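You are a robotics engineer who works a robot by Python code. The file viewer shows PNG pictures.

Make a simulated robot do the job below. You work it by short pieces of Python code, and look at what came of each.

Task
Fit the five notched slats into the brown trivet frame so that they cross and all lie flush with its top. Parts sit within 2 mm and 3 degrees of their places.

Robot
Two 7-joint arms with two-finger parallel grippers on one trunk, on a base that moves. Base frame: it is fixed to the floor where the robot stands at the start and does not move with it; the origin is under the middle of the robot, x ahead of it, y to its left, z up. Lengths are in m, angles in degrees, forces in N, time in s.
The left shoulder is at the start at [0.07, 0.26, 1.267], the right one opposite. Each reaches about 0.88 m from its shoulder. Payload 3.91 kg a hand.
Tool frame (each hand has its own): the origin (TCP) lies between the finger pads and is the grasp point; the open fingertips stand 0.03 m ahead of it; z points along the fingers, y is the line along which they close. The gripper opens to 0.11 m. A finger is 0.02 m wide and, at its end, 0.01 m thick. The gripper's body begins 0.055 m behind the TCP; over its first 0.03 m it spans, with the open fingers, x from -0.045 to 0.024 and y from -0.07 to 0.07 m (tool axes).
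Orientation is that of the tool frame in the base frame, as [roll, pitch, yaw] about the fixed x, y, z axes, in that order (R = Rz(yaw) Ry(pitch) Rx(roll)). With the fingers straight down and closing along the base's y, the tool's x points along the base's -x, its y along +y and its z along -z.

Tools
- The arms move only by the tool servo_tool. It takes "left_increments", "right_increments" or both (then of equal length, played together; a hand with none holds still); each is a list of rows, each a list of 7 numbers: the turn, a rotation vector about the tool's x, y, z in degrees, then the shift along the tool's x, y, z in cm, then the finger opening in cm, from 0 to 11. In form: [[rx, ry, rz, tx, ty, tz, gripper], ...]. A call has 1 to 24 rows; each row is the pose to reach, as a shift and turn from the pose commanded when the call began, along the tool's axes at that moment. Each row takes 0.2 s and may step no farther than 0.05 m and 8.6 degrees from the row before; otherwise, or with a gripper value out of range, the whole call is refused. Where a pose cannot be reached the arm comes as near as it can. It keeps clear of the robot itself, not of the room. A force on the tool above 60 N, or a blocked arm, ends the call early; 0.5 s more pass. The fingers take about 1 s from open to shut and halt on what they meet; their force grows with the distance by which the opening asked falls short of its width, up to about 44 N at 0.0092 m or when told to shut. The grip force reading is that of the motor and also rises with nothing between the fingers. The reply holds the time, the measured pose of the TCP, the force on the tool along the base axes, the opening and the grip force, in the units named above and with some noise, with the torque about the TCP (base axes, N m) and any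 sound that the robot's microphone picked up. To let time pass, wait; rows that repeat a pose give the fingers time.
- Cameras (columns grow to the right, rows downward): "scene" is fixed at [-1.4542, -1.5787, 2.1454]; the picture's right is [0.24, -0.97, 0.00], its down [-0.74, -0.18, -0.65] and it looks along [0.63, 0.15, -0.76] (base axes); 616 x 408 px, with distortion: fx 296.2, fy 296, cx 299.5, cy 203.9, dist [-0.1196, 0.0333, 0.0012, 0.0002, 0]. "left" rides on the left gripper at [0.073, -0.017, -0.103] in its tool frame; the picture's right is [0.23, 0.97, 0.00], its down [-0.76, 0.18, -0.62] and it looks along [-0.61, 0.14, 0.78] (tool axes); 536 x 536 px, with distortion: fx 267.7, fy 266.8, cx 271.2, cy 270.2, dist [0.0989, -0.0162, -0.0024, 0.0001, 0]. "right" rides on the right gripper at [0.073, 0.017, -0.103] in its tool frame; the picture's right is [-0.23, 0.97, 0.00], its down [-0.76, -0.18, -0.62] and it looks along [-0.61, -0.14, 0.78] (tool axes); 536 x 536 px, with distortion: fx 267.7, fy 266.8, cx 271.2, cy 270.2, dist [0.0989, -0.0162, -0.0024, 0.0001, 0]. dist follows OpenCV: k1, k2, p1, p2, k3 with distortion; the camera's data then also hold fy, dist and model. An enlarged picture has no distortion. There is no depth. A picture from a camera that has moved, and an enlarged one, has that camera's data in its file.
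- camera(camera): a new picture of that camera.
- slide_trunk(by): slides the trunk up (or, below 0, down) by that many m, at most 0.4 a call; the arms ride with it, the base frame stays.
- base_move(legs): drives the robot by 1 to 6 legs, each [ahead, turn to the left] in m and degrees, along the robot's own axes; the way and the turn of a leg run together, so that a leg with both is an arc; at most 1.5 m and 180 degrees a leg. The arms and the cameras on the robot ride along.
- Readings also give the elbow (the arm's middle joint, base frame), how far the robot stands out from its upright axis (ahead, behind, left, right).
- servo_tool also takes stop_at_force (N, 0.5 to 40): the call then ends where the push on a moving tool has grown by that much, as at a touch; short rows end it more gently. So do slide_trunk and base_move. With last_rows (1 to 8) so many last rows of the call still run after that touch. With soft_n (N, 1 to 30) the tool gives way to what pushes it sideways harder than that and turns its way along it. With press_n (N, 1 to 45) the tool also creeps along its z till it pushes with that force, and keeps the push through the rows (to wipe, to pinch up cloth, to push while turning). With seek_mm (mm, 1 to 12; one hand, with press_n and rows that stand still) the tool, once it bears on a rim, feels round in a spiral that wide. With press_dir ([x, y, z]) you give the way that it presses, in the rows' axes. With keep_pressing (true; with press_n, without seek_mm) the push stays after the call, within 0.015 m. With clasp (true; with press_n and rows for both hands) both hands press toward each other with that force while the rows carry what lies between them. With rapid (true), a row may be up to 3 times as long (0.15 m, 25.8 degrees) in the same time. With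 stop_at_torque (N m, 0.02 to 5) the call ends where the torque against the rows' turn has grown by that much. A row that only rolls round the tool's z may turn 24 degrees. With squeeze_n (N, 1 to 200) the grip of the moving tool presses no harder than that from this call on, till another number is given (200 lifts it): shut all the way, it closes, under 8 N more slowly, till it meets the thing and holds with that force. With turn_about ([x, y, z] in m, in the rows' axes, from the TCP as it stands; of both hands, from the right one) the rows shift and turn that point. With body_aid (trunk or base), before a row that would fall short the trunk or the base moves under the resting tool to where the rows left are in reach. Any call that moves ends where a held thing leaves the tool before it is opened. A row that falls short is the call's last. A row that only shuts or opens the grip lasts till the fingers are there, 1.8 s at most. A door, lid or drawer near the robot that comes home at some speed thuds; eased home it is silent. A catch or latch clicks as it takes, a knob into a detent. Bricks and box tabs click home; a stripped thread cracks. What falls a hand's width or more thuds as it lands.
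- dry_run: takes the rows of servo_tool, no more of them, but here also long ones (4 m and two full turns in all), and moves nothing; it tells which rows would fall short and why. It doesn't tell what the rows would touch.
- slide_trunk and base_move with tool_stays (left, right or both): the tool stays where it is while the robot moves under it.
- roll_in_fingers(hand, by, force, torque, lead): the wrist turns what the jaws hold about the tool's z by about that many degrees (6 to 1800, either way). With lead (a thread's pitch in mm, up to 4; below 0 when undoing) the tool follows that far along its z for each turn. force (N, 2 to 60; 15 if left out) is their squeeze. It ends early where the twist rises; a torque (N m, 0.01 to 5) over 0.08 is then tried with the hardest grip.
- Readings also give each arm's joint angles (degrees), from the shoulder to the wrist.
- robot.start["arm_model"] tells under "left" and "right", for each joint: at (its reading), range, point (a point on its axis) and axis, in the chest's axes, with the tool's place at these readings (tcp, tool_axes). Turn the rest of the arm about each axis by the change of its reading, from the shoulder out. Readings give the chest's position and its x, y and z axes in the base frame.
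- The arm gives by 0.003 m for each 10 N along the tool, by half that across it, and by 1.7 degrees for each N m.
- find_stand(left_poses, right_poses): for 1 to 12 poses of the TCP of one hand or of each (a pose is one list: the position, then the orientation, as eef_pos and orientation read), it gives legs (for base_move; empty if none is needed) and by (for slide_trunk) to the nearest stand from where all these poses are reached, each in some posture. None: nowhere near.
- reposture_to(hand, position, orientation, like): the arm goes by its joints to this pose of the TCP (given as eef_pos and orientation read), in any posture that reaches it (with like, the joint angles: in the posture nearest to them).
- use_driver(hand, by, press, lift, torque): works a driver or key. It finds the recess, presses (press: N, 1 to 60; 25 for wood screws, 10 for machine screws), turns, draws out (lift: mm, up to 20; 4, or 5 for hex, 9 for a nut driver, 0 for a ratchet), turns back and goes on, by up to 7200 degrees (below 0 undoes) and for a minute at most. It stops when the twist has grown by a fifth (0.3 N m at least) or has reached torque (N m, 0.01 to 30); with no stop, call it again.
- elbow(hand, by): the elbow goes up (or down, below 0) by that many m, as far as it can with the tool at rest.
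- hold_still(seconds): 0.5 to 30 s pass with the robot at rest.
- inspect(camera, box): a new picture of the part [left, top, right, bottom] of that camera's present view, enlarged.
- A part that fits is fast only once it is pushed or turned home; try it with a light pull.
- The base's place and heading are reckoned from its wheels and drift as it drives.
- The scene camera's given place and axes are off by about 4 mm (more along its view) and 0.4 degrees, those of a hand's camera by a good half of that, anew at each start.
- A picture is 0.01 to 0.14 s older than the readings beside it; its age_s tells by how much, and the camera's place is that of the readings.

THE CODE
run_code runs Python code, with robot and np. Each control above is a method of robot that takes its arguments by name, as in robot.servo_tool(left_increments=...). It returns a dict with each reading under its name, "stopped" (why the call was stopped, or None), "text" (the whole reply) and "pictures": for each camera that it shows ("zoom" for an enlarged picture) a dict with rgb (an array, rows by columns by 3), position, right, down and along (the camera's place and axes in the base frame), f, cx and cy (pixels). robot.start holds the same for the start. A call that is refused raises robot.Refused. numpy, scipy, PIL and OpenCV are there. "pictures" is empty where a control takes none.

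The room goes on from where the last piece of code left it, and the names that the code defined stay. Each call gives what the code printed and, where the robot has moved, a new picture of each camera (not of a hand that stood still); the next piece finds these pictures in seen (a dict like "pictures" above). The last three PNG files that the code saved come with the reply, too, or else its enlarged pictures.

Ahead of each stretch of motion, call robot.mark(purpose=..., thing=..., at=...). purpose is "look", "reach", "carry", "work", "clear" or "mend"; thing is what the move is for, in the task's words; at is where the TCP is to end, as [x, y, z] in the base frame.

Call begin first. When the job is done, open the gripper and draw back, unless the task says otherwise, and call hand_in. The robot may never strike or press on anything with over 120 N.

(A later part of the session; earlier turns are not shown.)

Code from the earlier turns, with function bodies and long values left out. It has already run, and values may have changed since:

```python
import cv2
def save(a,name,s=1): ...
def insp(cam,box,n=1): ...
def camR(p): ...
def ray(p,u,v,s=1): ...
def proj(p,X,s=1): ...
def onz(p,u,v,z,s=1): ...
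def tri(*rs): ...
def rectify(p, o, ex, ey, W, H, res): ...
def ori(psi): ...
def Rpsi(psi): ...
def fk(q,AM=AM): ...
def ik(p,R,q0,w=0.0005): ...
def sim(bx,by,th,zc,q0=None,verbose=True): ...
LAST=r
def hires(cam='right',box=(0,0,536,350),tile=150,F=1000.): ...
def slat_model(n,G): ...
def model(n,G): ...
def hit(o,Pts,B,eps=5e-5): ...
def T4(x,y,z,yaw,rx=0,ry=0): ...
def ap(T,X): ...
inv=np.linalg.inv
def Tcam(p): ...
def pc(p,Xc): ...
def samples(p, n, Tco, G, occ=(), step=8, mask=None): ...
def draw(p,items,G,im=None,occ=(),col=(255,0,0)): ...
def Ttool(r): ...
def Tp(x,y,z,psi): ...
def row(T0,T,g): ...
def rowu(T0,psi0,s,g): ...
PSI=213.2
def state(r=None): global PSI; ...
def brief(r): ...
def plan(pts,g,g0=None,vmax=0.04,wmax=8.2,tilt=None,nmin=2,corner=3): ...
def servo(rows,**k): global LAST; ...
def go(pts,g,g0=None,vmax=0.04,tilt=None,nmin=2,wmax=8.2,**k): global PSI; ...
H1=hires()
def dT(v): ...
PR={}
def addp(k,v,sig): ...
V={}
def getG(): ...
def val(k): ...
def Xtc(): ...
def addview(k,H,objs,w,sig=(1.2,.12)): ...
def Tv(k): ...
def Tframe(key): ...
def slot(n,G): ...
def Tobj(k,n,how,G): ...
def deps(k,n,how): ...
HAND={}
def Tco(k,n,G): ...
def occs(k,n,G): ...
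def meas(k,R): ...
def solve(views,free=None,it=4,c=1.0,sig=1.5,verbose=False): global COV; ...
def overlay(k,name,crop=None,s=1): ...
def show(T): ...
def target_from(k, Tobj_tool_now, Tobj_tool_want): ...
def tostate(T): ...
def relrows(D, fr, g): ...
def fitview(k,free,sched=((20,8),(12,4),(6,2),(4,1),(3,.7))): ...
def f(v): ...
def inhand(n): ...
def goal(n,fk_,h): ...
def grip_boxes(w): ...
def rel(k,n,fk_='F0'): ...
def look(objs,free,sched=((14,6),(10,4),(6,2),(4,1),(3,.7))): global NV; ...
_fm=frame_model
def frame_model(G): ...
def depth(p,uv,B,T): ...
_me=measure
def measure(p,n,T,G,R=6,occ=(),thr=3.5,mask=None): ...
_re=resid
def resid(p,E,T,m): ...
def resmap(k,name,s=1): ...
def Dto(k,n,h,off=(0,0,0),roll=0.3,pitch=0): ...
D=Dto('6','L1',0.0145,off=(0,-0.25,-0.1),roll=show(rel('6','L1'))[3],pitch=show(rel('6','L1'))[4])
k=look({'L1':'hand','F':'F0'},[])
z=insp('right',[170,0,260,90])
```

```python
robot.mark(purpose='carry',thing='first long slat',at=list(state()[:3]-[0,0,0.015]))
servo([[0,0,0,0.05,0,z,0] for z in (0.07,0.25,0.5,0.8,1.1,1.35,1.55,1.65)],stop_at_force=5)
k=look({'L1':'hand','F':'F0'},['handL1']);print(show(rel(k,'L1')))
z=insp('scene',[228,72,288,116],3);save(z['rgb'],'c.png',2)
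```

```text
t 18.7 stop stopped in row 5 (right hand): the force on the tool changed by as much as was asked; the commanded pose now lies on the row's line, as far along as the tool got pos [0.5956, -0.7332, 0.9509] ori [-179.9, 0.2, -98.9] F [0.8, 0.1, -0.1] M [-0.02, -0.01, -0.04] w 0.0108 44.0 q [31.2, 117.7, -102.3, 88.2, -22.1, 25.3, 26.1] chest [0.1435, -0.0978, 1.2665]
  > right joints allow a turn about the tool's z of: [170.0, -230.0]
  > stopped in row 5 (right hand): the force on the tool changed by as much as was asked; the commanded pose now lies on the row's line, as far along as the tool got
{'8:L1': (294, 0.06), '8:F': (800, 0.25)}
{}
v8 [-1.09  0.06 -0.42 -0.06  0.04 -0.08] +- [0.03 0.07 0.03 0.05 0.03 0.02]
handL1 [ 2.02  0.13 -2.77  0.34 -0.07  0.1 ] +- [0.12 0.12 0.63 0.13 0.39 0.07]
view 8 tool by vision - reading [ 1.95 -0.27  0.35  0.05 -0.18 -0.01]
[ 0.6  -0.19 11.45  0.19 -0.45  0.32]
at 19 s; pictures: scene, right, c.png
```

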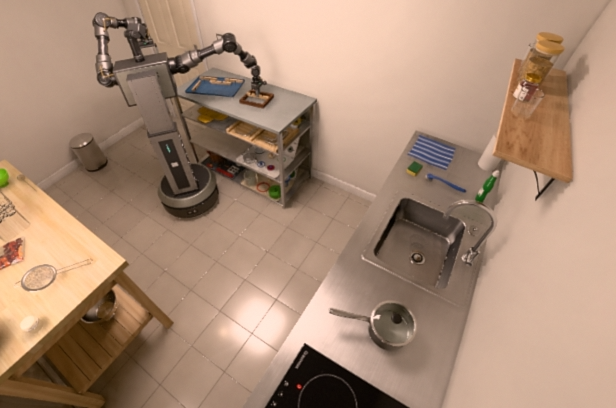

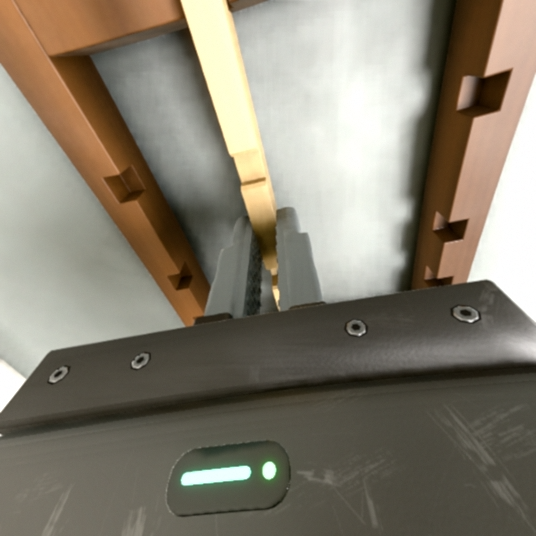

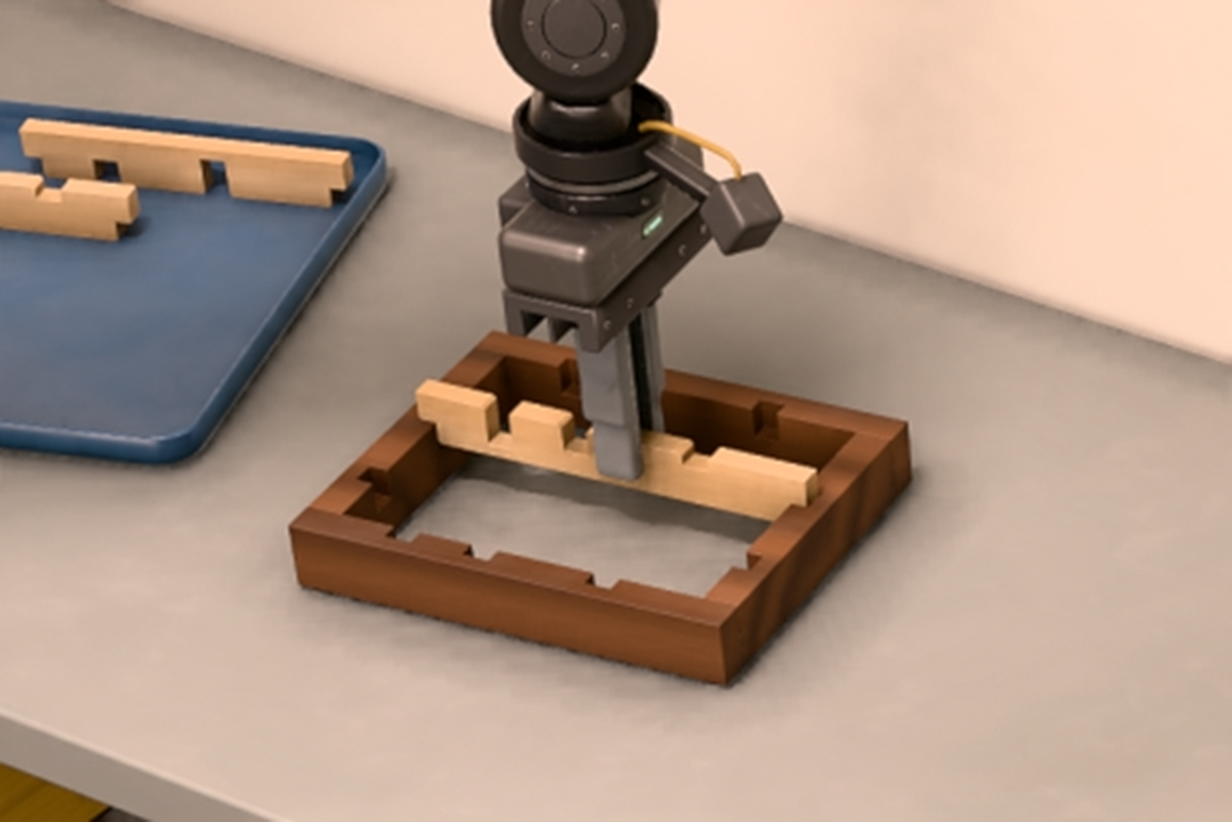

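```python
z1=insp('scene',[244,86,259,101],4);z2=insp('scene',[259,90,274,105],4)
print(z1['rgb'].shape)
save(np.hstack([z1['rgb'],z2['rgb']]),'a.png',1.2)
z=insp('right',[170,0,260,90]);save(z['rgb'],'b.png',1.5)
save(np.hstack([H1['rgb'][460:660,120:340],H1['rgb'][740:940,56:256],H1['rgb'][1080:1280,300:500]]),'c.png',2.5)
```

```text
(411, 616, 3)
at 19 s; pictures: a.png, b.png, c.png
```

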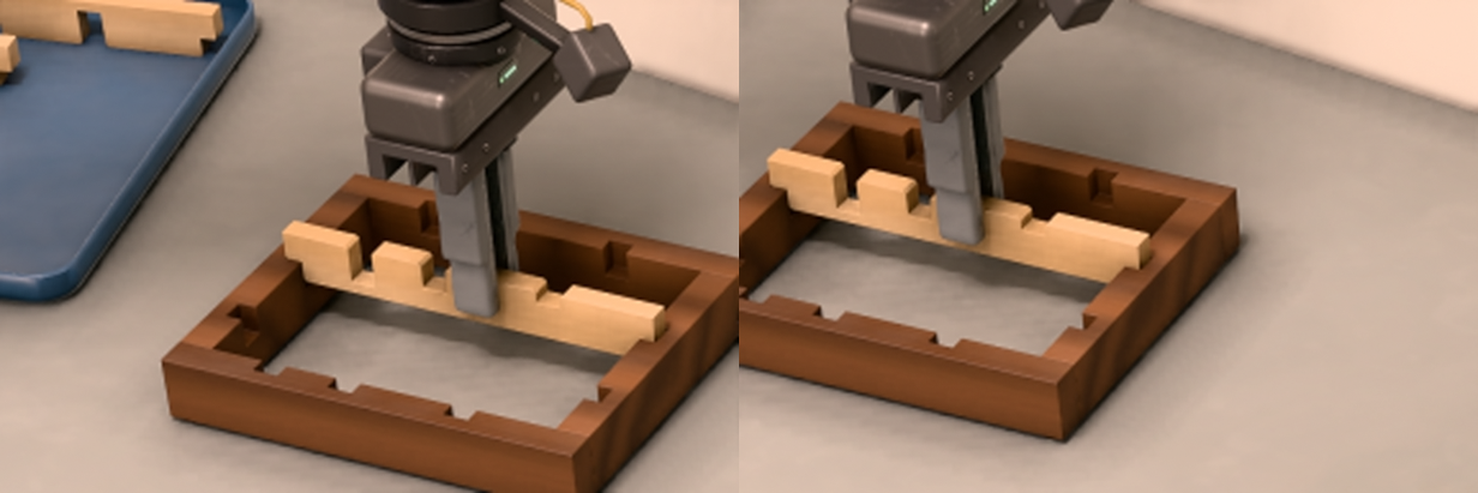

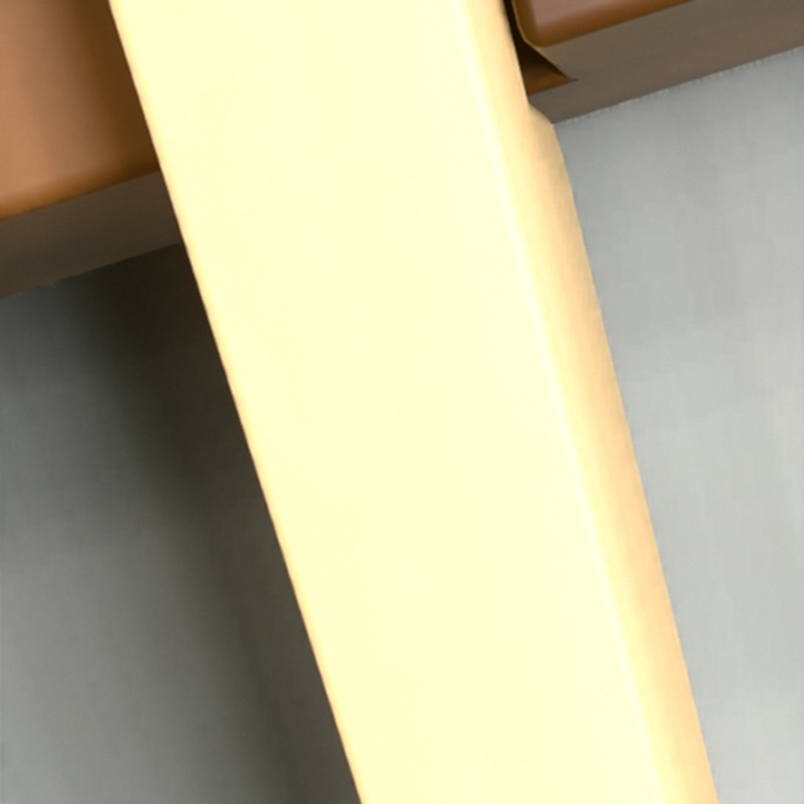

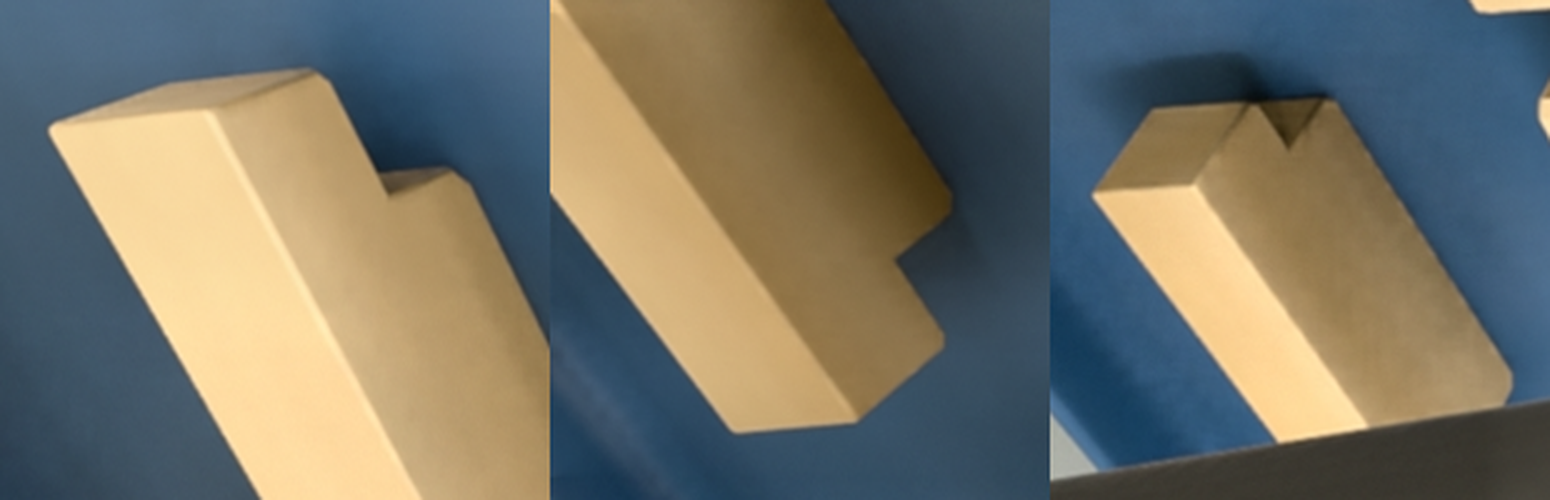

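```python
robot.mark(purpose='work',thing='first long slat',at=list(state()[:3]-[0,0,0.0115]))
servo([[0,0,0.15,0.07,0,z,0] for z in (0.08,0.35,0.65,0.95,1.15,1.3,1.4)],stop_at_force=12)
k=look({'L1':'hand','F':'F0'},['handL1']);print(show(rel(k,'L1')))
z=insp('scene',[228,72,288,116],3);save(z['rgb'],'c.png',2)
```

```text
t 20.7 stop stopped in row 7 (right hand): the force on the tool changed by as much as was asked; the commanded pose now lies on the row's line, as far along as the tool got pos [0.5964, -0.7343, 0.9425] ori [-179.9, 0.2, -99.0] F [1.6, -0.7, 0.3] M [-0.11, 0.0, -0.1] w 0.0108 44.0 q [31.6, 116.8, -103.2, 87.7, -21.6, 24.8, 26.4] chest [0.1435, -0.0977, 1.2664]
  > right joints allow a turn about the tool's z of: [170.0, -230.0]
  > stopped in row 7 (right hand): the force on the tool changed by as much as was asked; the commanded pose now lies on the row's line, as far along as the tool got
{'9:L1': (291, 0.1), '9:F': (780, 0.29)}
{}
v9 [ 0.31  0.63  0.06 -0.03  0.04  0.06] +- [0.03 0.06 0.03 0.04 0.03 0.02]
handL1 [ 1.62  0.04 -2.89  0.29 -2.23 -0.02] +- [0.13 0.12 0.65 0.15 0.49 0.08]
view 9 tool by vision - reading [ 1.52  0.39 -0.53 -0.01  0.05  0.03]
[-0.39 -0.57  3.79  0.2  -2.38  0.06]
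at 21 s; pictures: scene, right, c.png
```

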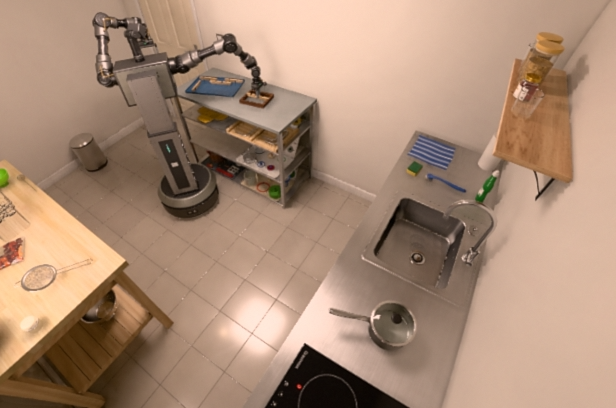

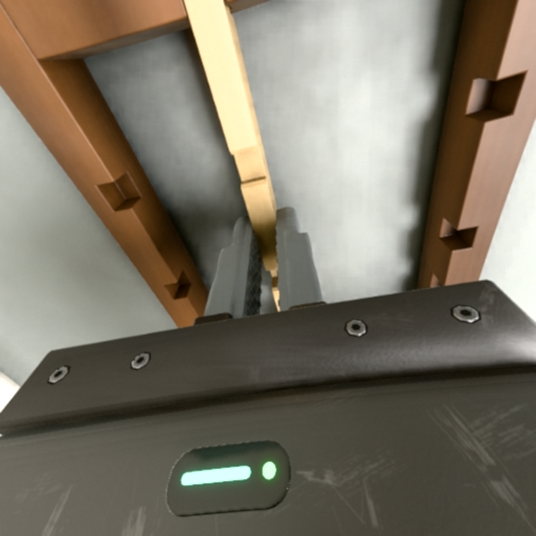

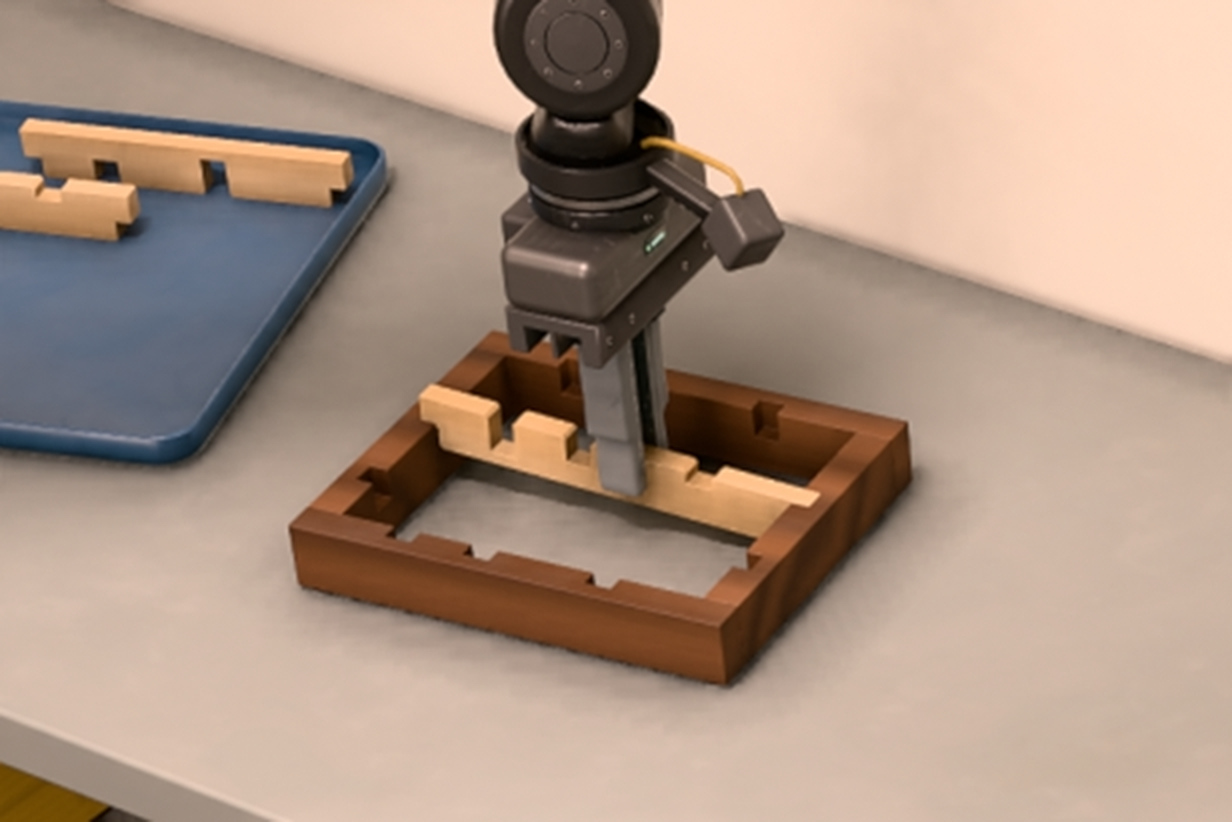

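```python
servo([[0,0,0.2,0,-0.02,0,0]]*5,press_n=18)
PR['handL1'][2][4]=3
k=look({'L1':'hand','F':'F0'},['handL1']);print(show(rel(k,'L1')))
z=insp('scene',[228,72,288,116],3);save(z['rgb'],'c.png',2)
```

```text
t 22.0 stop None pos [0.5951, -0.7324, 0.9371] ori [-179.7, -0.5, -99.0] F [0.5, 1.8, 16.6] M [-0.33, 0.08, 0.02] w 0.0108 43.4 q [32.0, 115.9, -104.0, 87.3, -21.1, 23.7, 26.8] chest [0.1417, -0.0947, 1.2677]
  > right_mean force: [1.23, 0.65, 9.39]
  > right joints allow a turn about the tool's z of: [170.0, -230.0]
{'10:L1': (298, 0.05), '10:F': (763, 0.26)}
{}
v10 [-0.05 -0.67  0.62  0.08  0.01 -0.07] +- [0.02 0.07 0.03 0.05 0.03 0.02]
handL1 [ 1.94  0.15 -2.23  0.25 -0.3   0.06] +- [0.12 0.12 0.67 0.13 0.43 0.08]
view 10 tool by vision - reading [ 2.48 -0.96 -0.33  0.06 -0.08  0.09]
[ 0.49 -0.3  -1.18 -0.12  0.12  0.08]
at 22 s; pictures: scene, right, c.png
```

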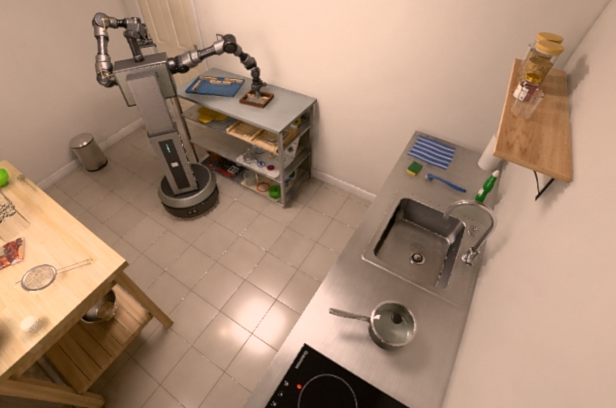

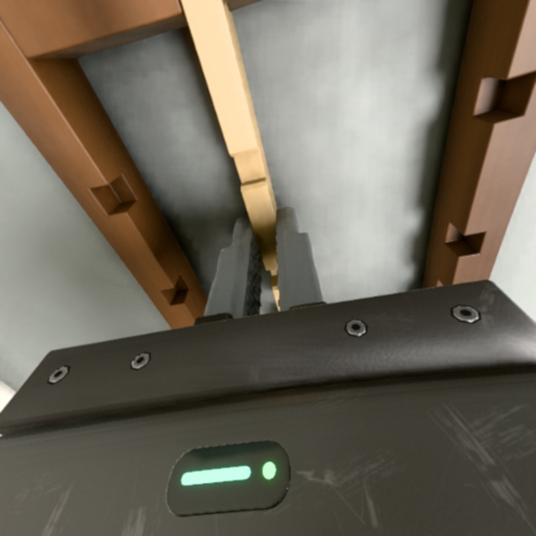

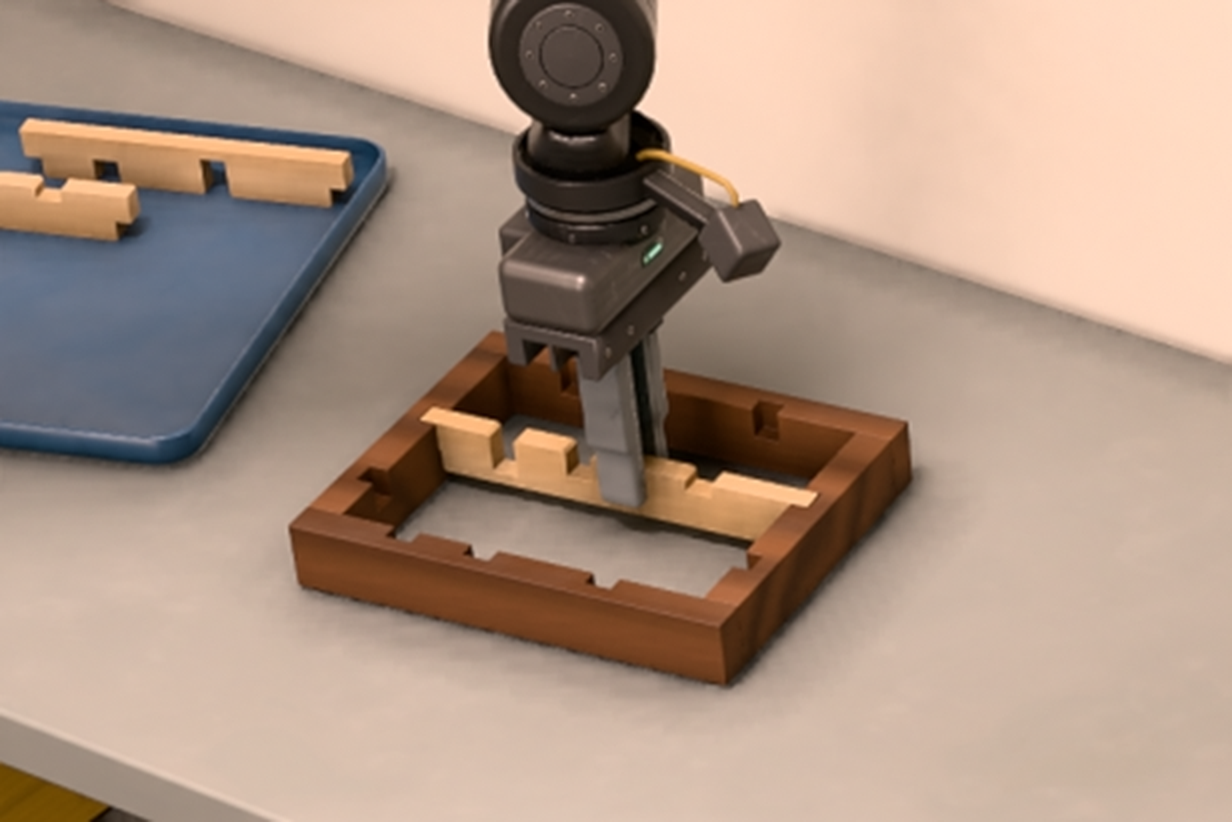

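```python
def traypose(n): f=val('tray'+n);return T4(f[0]/1e3,f[1]/1e3,val('ztray')[0]/1e3,f[2])
HAND['handL2']=T4(0.002,0,0.012,0,180)
st,_=tostate(traypose('L2')@inv(HAND['handL2']));print(st)
c=state()
robot.mark(purpose='clear',thing='first long slat',at=[c[0],c[1],0.975])
servo([[0,0,0,0,0,-0.2,0],[0,0,0,0,0,-0.2,3.2]])
c=state()
robot.mark(purpose='reach',thing='second long slat',at=list(st[:3]))
go([(c[0],c[1],0.975,c[3]),(c[0],c[1],1.005,c[3]),(st[0]-0.015,st[1]-0.04,1.005,st[3]),(st[0],st[1],0.975,st[3])],3.2)
k=look({'L2':'tray','U2':'tray','U3':'tray'},[],((20,8),(14,6),(10,4),(6,2),(4,1),(3,.7)));overlay(k,'a.png',s=.6)
print(show(Xtc()@Tco(k,'L2',getG())@inv(HAND['handL2'])))
z=insp('scene',[228,72,288,116],3);save(z['rgb'],'c.png',2)
```

```text
[  0.7826  -0.3075   0.9313 271.354 ]
t 23.3 stop None pos [0.5961, -0.7335, 0.9319] ori [-179.9, 0.2, -99.3] F [0.2, -0.1, -0.3] M [-0.02, -0.01, 0.02] w 0.0317 0.1 q [32.3, 115.4, -104.3, 87.0, -21.1, 24.1, 27.1] chest [0.1442, -0.0971, 1.2679]
  > right joints allow a turn about the tool's z of: [170.0, -230.0]
t 26.9 stop None pos [0.7817, -0.3085, 0.9752] ori [179.7, -0.1, -88.7] F [0.1, 0.0, -0.3] M [-0.01, 0.01, 0.02] w 0.0317 0.0 q [-47.3, 121.0, 15.4, 107.5, -50.2, 9.7, 69.8] chest [0.1437, -0.0968, 1.268]
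  > right joints allow a turn about the tool's z of: [100.0, -250.0]
{'11:L2': (472, 0.13), '11:U2': (3, 0.1), '11:U3': (209, 0.25)}
{}
v11 [-0.41  0.66 -1.02  0.11  0.09  0.04] +- [0.1  0.07 0.12 0.06 0.08 0.02]
view 11 tool by vision - reading [1.07 1.39 0.28 0.19 0.01 0.08]
[-2.1  -2.41 43.67  0.11 -0.11 -0.13]
at 27 s; pictures: scene, right, a.png, c.png
```

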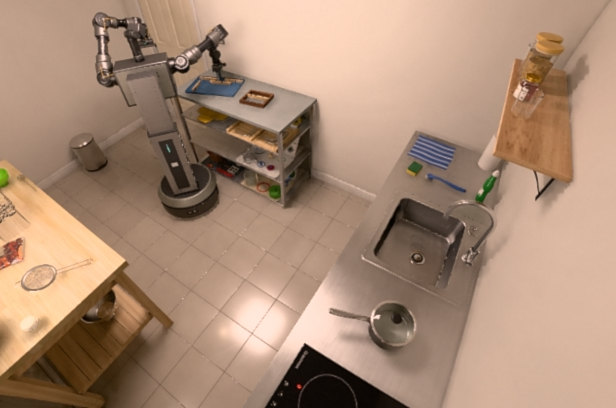

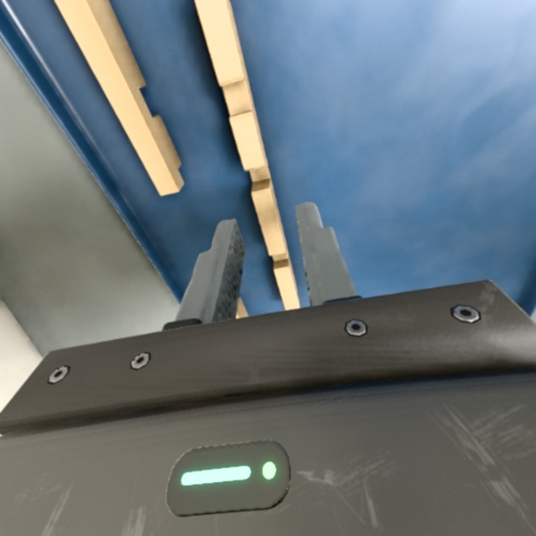

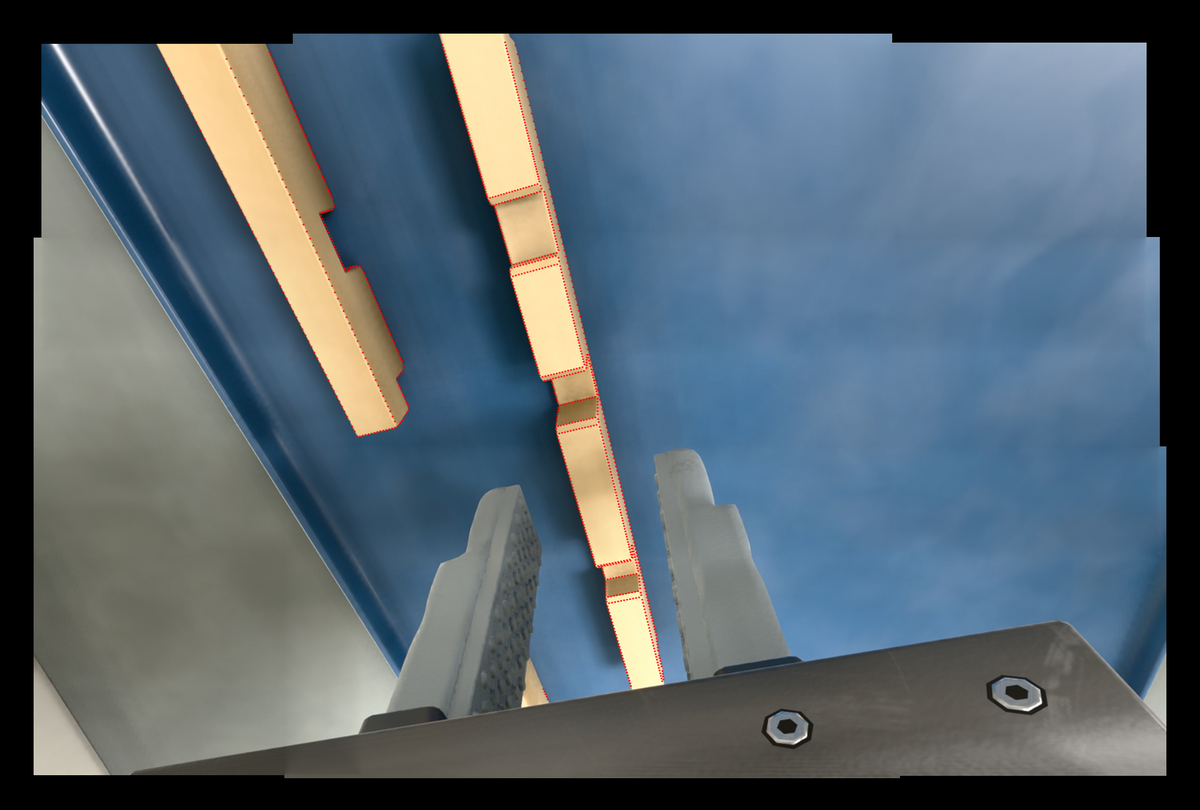

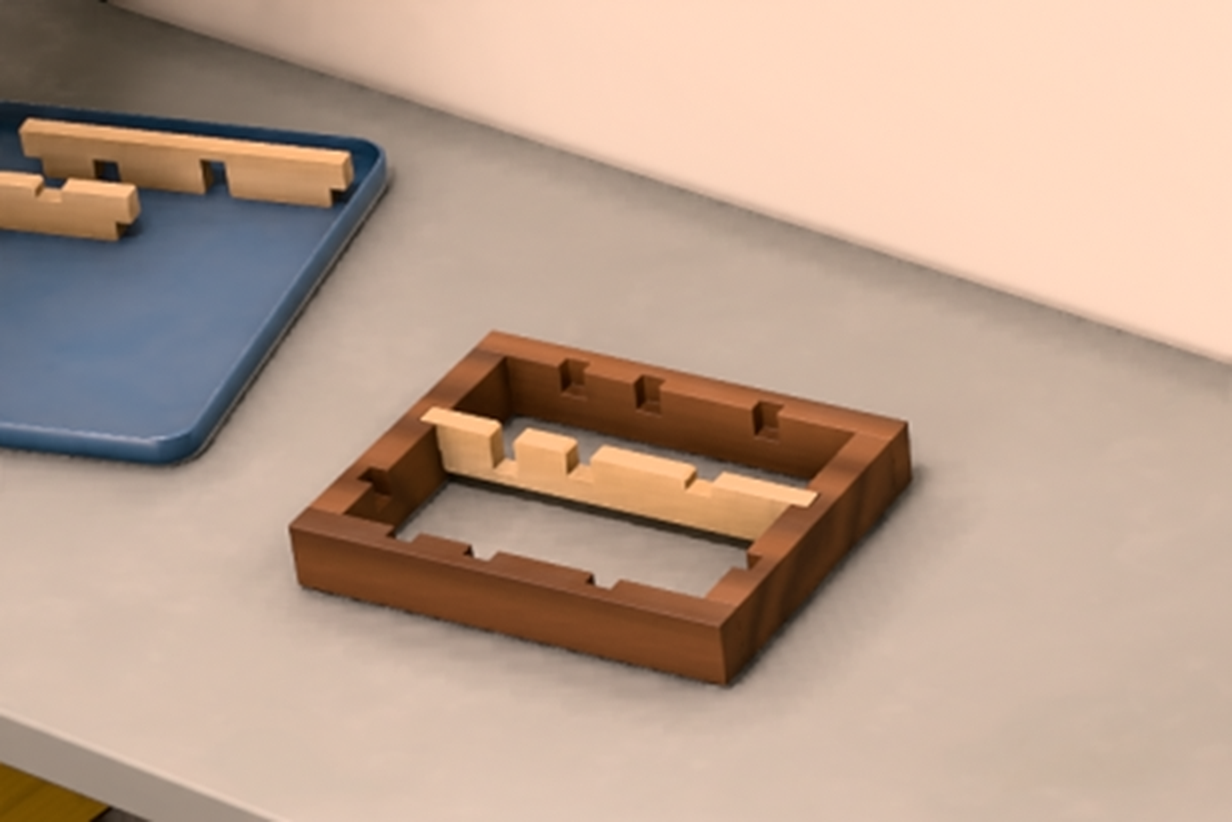

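```python
def pick(k,n,thing,g=3.2):
    D=Xtc()@Tco(k,n,getG())@inv(HAND['hand'+n]);tg=Ttool(LAST)@D
    robot.mark(purpose='reach',thing=thing,at=list(tg[:3,3]))
    rows=relrows(D,[(.7,.35),(1,.8),(1,1)],g);rows.append(rows[-1][:6]+[0])
    servo(rows);addp('hand'+n,np.zeros(6),np.array([3,1,3,.5,1,.4]))
    assert 0.008<LAST['right_width']<0.013 and LAST['stopped'] is None
pick(k,'L2','second long slat')
PSI_=PSI;PSI=441;st,tl=tostate(goal('L2','F0',0.04));PSI=PSI_;print(st,tl)
robot.mark(purpose='carry',thing='second long slat',at=list(goal('L2','F0',0)[:3,3]))
c=state()
rows,ps=plan([(c[0],c[1],0.975,c[3]),(c[0]-0.005,c[1]-0.01,1.0,c[3]+3),(st[0]+0.02,st[1]+0.04,1.005,st[3]-12),st],0,vmax=0.04,wmax=8.5)
print(len(rows));print(robot.dry_run(right_increments=rows[:24])['text'])
print(np.array(rows).round(1))
```

```text
t 28.6 stop None pos [0.7844, -0.3073, 0.931] ori [-179.7, -0.1, -88.7] F [0.6, -0.5, 1.2] M [-0.01, -0.01, -0.01] w 0.0107 43.7 q [-55.9, 121.6, 16.9, 104.7, -44.5, 6.4, 69.5] chest [0.144, -0.0966, 1.2681]
  > right joints allow a turn about the tool's z of: [100.0, -250.0]
[  0.5395  -0.7216   0.9754 440.8891] [ 0. -0.]
23
every row is in reach
[[  -0.    -0.    -0.     0.    -0.    -2.1    0. ]
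 [  -0.    -0.    -1.9    0.6    0.3   -5.8    0. ]
 [  -0.    -0.1  -10.1    2.6    1.5   -6.4    0. ]
 [  -0.    -0.1  -18.3    4.5    2.7   -6.6    0. ]
 [  -0.    -0.1  -26.5    6.4    3.9   -6.7    0. ]
 [  -0.    -0.2  -34.7    8.3    5.2   -6.9    0. ]
 [  -0.    -0.2  -42.9   10.3    6.4   -6.9    0. ]
 [  -0.    -0.3  -51.1   12.2    7.6   -7.     0. ]
 [  -0.    -0.3  -59.3   14.1    8.8   -7.1    0. ]
 [  -0.    -0.3  -67.5   16.    10.    -7.1    0. ]
 [  -0.    -0.3  -75.7   17.9   11.2   -7.2    0. ]
 [  -0.    -0.4  -83.9   19.8   12.4   -7.2    0. ]
 [  -0.    -0.4  -92.1   21.7   13.6   -7.2    0. ]
 [  -0.    -0.4 -100.3   23.6   14.8   -7.2    0. ]
 [  -0.    -0.4 -108.5   25.5   16.1   -7.2    0. ]
 [  -0.    -0.4 -116.7   27.5   17.3   -7.2    0. ]
 [   0.    -0.5 -124.9   29.4   18.5   -7.2    0. ]
 [   0.    -0.5 -133.1   31.3   19.7   -7.1    0. ]
 [   0.    -0.5 -141.3   33.3   20.9   -7.     0. ]
 [   0.1   -0.5 -149.5   35.3   22.2   -6.8    0. ]
 [   0.1   -0.5 -157.7   37.3   23.4   -6.4    0. ]
 [   0.1   -0.5 -165.9   39.7   24.8   -5.4    0. ]
 [   0.1   -0.5 -169.6   40.9   25.4   -4.5    0. ]]
at 29 s; pictures: scene, right
```

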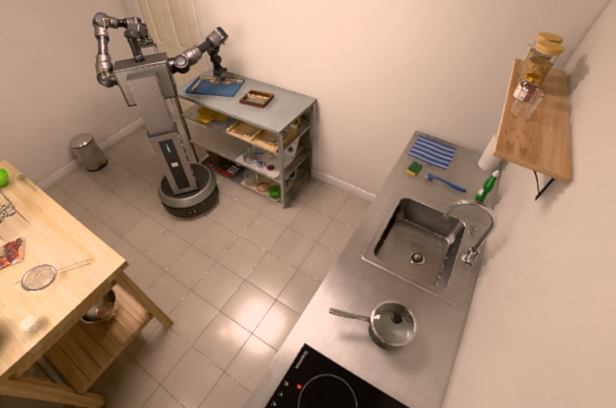

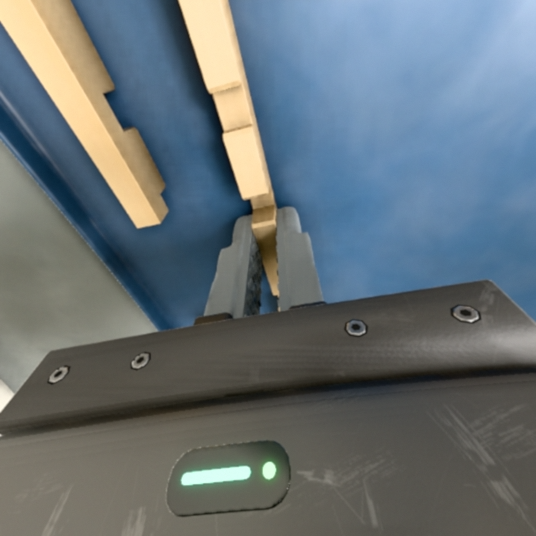

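```python
HAND['handaL2']=HAND['handL2'];addp('handaL2',np.zeros(6),PR['handL2'][2])
k=look({'L2':'handa','U3':'tray'},['handaL2'],((20,8),(14,6),(10,4),(6,2),(4,1),(3,.7)));print(show(Tv(k)@HAND['handL2']@dT(val('handaL2'))))
PR['handL2'][0][:]=val('handaL2')
servo(rows);PSI=ps
addp('inL1',np.zeros(6),np.array([.7,.5,1,1,.5,.3]))
k=look({'L2':'hand','F':'F0','L1':'F0:in'},[],((24,10),(20,8),(14,6),(10,4),(6,2)))
fitview(k,['v'+k,'handL2','inL1'],((6,2),(4,1),(3,.7)))
print(show(rel(k,'L2')));overlay(k,'a.png',s=.8)
```

```text
{'12:L2': (328, 0.1), '12:U3': (231, 0.08)}
{}
v12 [-0.1   0.98  0.05  0.01  0.01 -0.04] +- [0.11 0.13 0.17 0.09 0.1  0.06]
handaL2 [-0.95 -0.27 -0.26 -0.35  0.06  0.12] +- [0.04 0.06 0.23 0.12 0.38 0.08]
view 12 tool by vision - reading [ 1.3   1.29 -1.13  0.03 -0.16 -0.03]
[ 782.96 -309.67  919.87   -0.02    0.12  -88.55]
t 33.7 stop None pos [0.5421, -0.72, 0.9732] ori [-179.8, 0.3, 81.0] F [1.2, -0.4, -0.5] M [0.03, 0.03, 0.0] w 0.0107 44.1 q [18.9, 123.2, -106.8, 99.0, -5.4, 22.2, -149.0] chest [0.1442, -0.0967, 1.268]
  > right joints allow a turn about the tool's z of: [350.0, -30.0]
view 13 tool by vision - reading [-4.32 -0.27  0.06  0.2   0.1   0.09]
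{'13:L2': (334, 0.15), '13:F': (655, 0.27), '13:L1': (501, 0.13)}
{}
v13 [-2.12  0.55 -0.08  0.13  0.05 -0.01] +- [0.07 0.13 0.1  0.08 0.04 0.02]
handL2 [-1.06 -0.15 -0.56 -0.45  0.6   0.15] +- [0.05 0.07 0.25 0.13 0.4  0.08]
inL1 [ 0.04 -0.16 -0.38  0.09  0.22  0.02] +- [0.06 0.09 0.21 0.13 0.2  0.05]
[-3.39 -2.19 37.21  0.01  0.83  0.2 ]
at 34 s; pictures: scene, right, a.png
```

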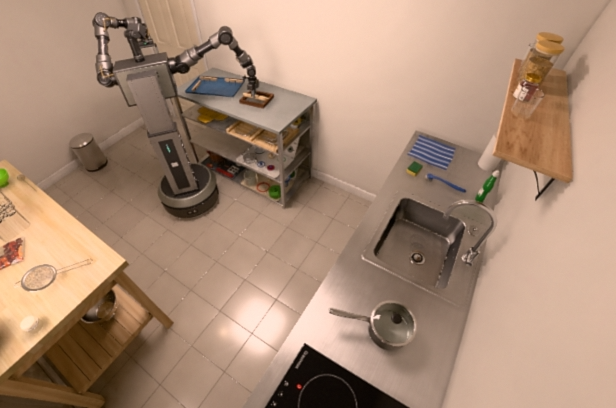

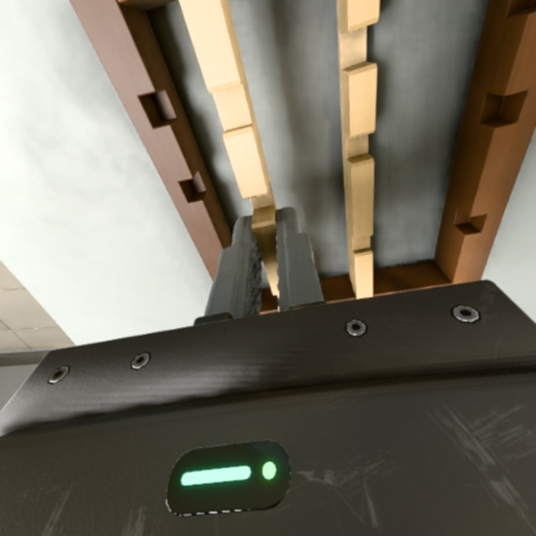

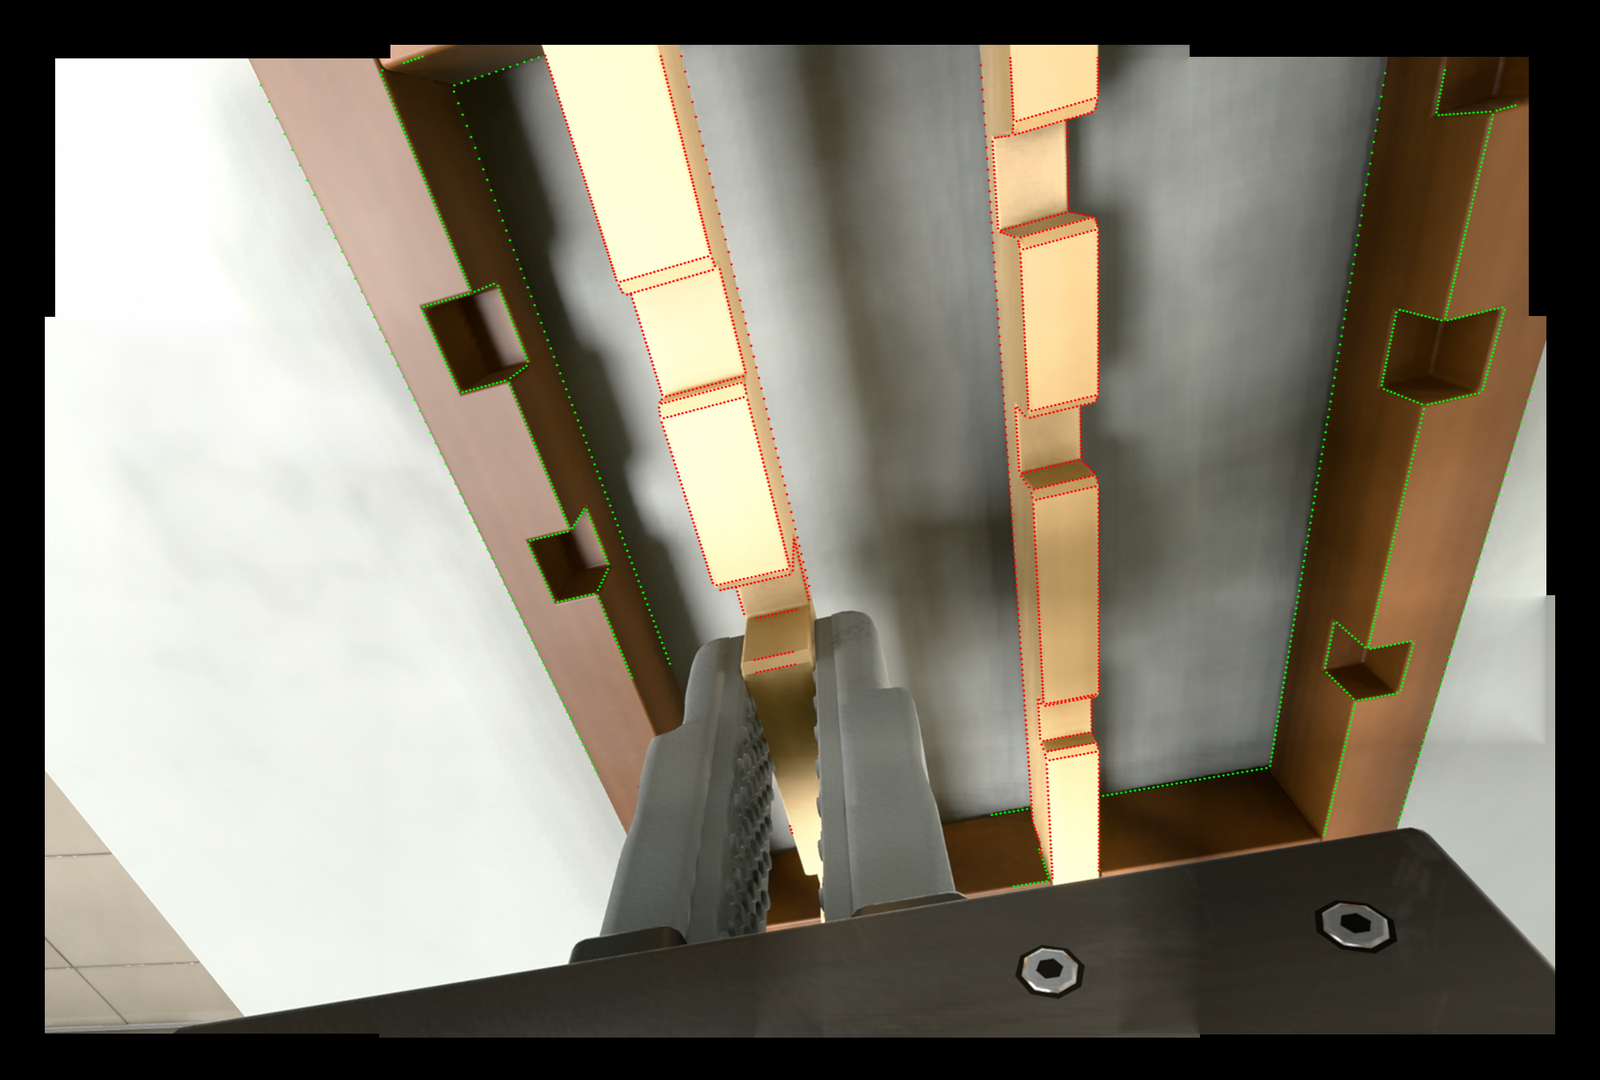

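```python
addp('F1',val('F0'),np.array([2,2,.4]));V['13']['objs'].update(F='F1',L1='F1:in')
PR['handL1'][2][4]=.3;PR['handL2'][2][4]=.25;PR['inL1'][2][:]=[.5,.4,.4,1,.1,.2]
GOOD=['0','1','2','3','5','6','7','11','12','13']
solve(GOOD,c=.7)
for k in GOOD: meas(k,3)
solve(GOOD,c=.5,verbose=True);print(show(rel('13','L2')))
D=Dto('13','L2',0.0165,roll=0);print(show(D))
servo(relrows(D,[(.6,.3),(1,.65),(1,.9),(1,1),(1,1)],0))
O2={'L2':'hand','F':'F1','L1':'F1:in'}
SC=((24,10),(20,8),(14,6),(10,4),(6,2),(4,1),(3,.7))
k=look(O2,[],SC);print(show(rel(k,'L2')))
```

```text
{'0:L1': (136, 0.07), '0:L2': (203, 0.11), '0:U1': (115, 0.09), '0:U2': (147, 0.13), '0:U3': (179, 0.08), '1:L1': (408, 0.1), '1:L2': (372, 0.11), '1:U2': (67, 0.14), '1:U3': (109, 0.26), '2:L1': (294, 0.04), '2:L2': (238, 0.15), '3:L1': (287, 0.15), '3:F': (919, 0.19), '5:L1': (285, 0.07), '5:F': (866, 0.17), '6:L1': (290, 0.09), '6:F': (823, 0.21), '7:L1': (291, 0.1), '7:F': (826, 0.21), '11:L2': (482, 0.13), '11:U2': (3, 0.09), '11:U3': (211, 0.21), '12:L2': (328, 0.06), '12:U3': (232, 0.1), '13:L2': (329, 0.13), '13:F': (639, 0.23), '13:L1': (503, 0.11)}
{'LL': 199.4, 'LU': 169.52, 'T': 11.88, 'H': 23.22, 'TH': 13.33, 'TL': 8.96, 'NW': 12.66, 'CH': 1.51, 'p1': 57.67, 'p2': 17.83, 'p3': -43.73, 'q1': 41.64, 'q2': -15.68, 'FX': 218.3, 'FY': 188.27, 'IX': 182.92, 'IY': 153.75, 'FH': 29.71, 'PW': 13.03, 'PD': 9.12, 'PH': 13.38}
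F0 [ 581.19 -726.33   80.87] +- [0.7  0.77 0.16]
F1 [ 580.64 -724.65   80.85] +- [1.07 1.09 0.18]
X [1.02 0.35 0.45 0.1  0.06 0.19] +- [0.36 0.45 0.46 0.05 0.1  0.12]
handL1 [ 2.01  0.07 -2.36  0.35  0.13  0.01] +- [0.49 0.36 0.66 0.09 0.2  0.15]
handL2 [-1.06  0.01 -0.76 -0.39  0.08  0.02] +- [0.48 0.36 0.61 0.13 0.22 0.15]
handaL1 [ 1.88  0.16 -1.51  0.49 -0.2   0.03] +- [0.5  0.37 0.84 0.14 0.41 0.16]
handaL2 [-0.95 -0.11 -0.39 -0.35 -0.23  0.02] +- [0.48 0.36 0.61 0.13 0.39 0.16]
inL1 [ 0.12 -0.1  -0.09  0.19  0.03  0.04] +- [0.08 0.12 0.22 0.14 0.09 0.04]
trayL1 [ 648.47 -356.63   98.88] +- [0.65 0.71 0.15]
trayL2 [ 783.18 -309.69  -88.68] +- [0.7  0.76 0.16]
trayU1 [ 686.92 -122.21  184.17] +- [0.92 1.09 0.23]
trayU2 [ 833.19 -165.64   91.33] +- [0.93 1.05 0.18]
trayU3 [ 839.46 -415.09   91.37] +- [0.79 0.79 0.16]
v0 [-0.72  0.01  1.27  0.01 -0.03 -0.05] +- [0.71 0.72 0.79 0.08 0.09 0.06]
v1 [ 0.06 -0.1  -0.61  0.08 -0.02  0.07] +- [0.6  0.59 0.56 0.06 0.07 0.07]
v11 [-0.23  0.35 -0.88  0.14  0.07  0.03] +- [0.59 0.6  0.57 0.08 0.09 0.07]
v12 [-0.02  0.45  0.36 -0.02  0.01 -0.02] +- [0.6  0.61 0.61 0.1  0.1  0.08]
v13 [-0.54  0.18 -0.06  0.1   0.07 -0.  ] +- [1.04 1.03 0.54 0.08 0.06 0.12]
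v2 [ 0.61 -0.01 -0.16 -0.03  0.05 -0.03] +- [0.63 0.65 0.64 0.11 0.09 0.09]
v3 [ 0.39 -0.29  0.34 -0.11 -0.04 -0.04] +- [0.6  0.61 0.54 0.07 0.06 0.06]
v5 [-0.54 -0.59  0.36 -0.1  -0.06 -0.02] +- [0.6  0.61 0.53 0.07 0.05 0.06]
v6 [ 0.84  0.34 -0.34 -0.1   0.01 -0.  ] +- [0.6  0.6  0.53 0.06 0.05 0.06]
v7 [-0.7   0.52 -0.11 -0.08 -0.03  0.07] +- [0.6  0.6  0.53 0.06 0.05 0.06]
zframe [923.06] +- [0.82]
ztray [919.09] +- [0.9]
[-3.33 -2.22 37.3   0.04  0.28  0.1 ]
[ 3.35 -2.07 20.81 -0.04  0.29  0.1 ]
t 35.5 stop None pos [0.5406, -0.717, 0.9521] ori [-179.6, -0.4, 81.0] F [1.5, 0.3, -0.2] M [-0.02, 0.0, -0.08] w 0.0107 44.3 q [20.0, 120.8, -108.4, 98.5, -4.4, 20.8, -148.7] chest [0.1442, -0.0968, 1.268]
  > right joints allow a turn about the tool's z of: [350.0, -30.0]
{'14:L2': (328, 0.13), '14:F': (508, 0.24), '14:L1': (521, 0.11)}
{}
v14 [ 0.48 -0.93 -0.81  0.2   0.01 -0.08] +- [0.04 0.03 0.04 0.03 0.04 0.01]
view 14 tool by vision - reading [-1.3  -0.78 -1.35  0.24 -0.07  0.03]
[ 0.89  0.04 17.64  0.25 -0.26  0.13]
at 36 s; pictures: scene, right, 280_zoom.png, 281_zoom.png, 282_zoom.png
```

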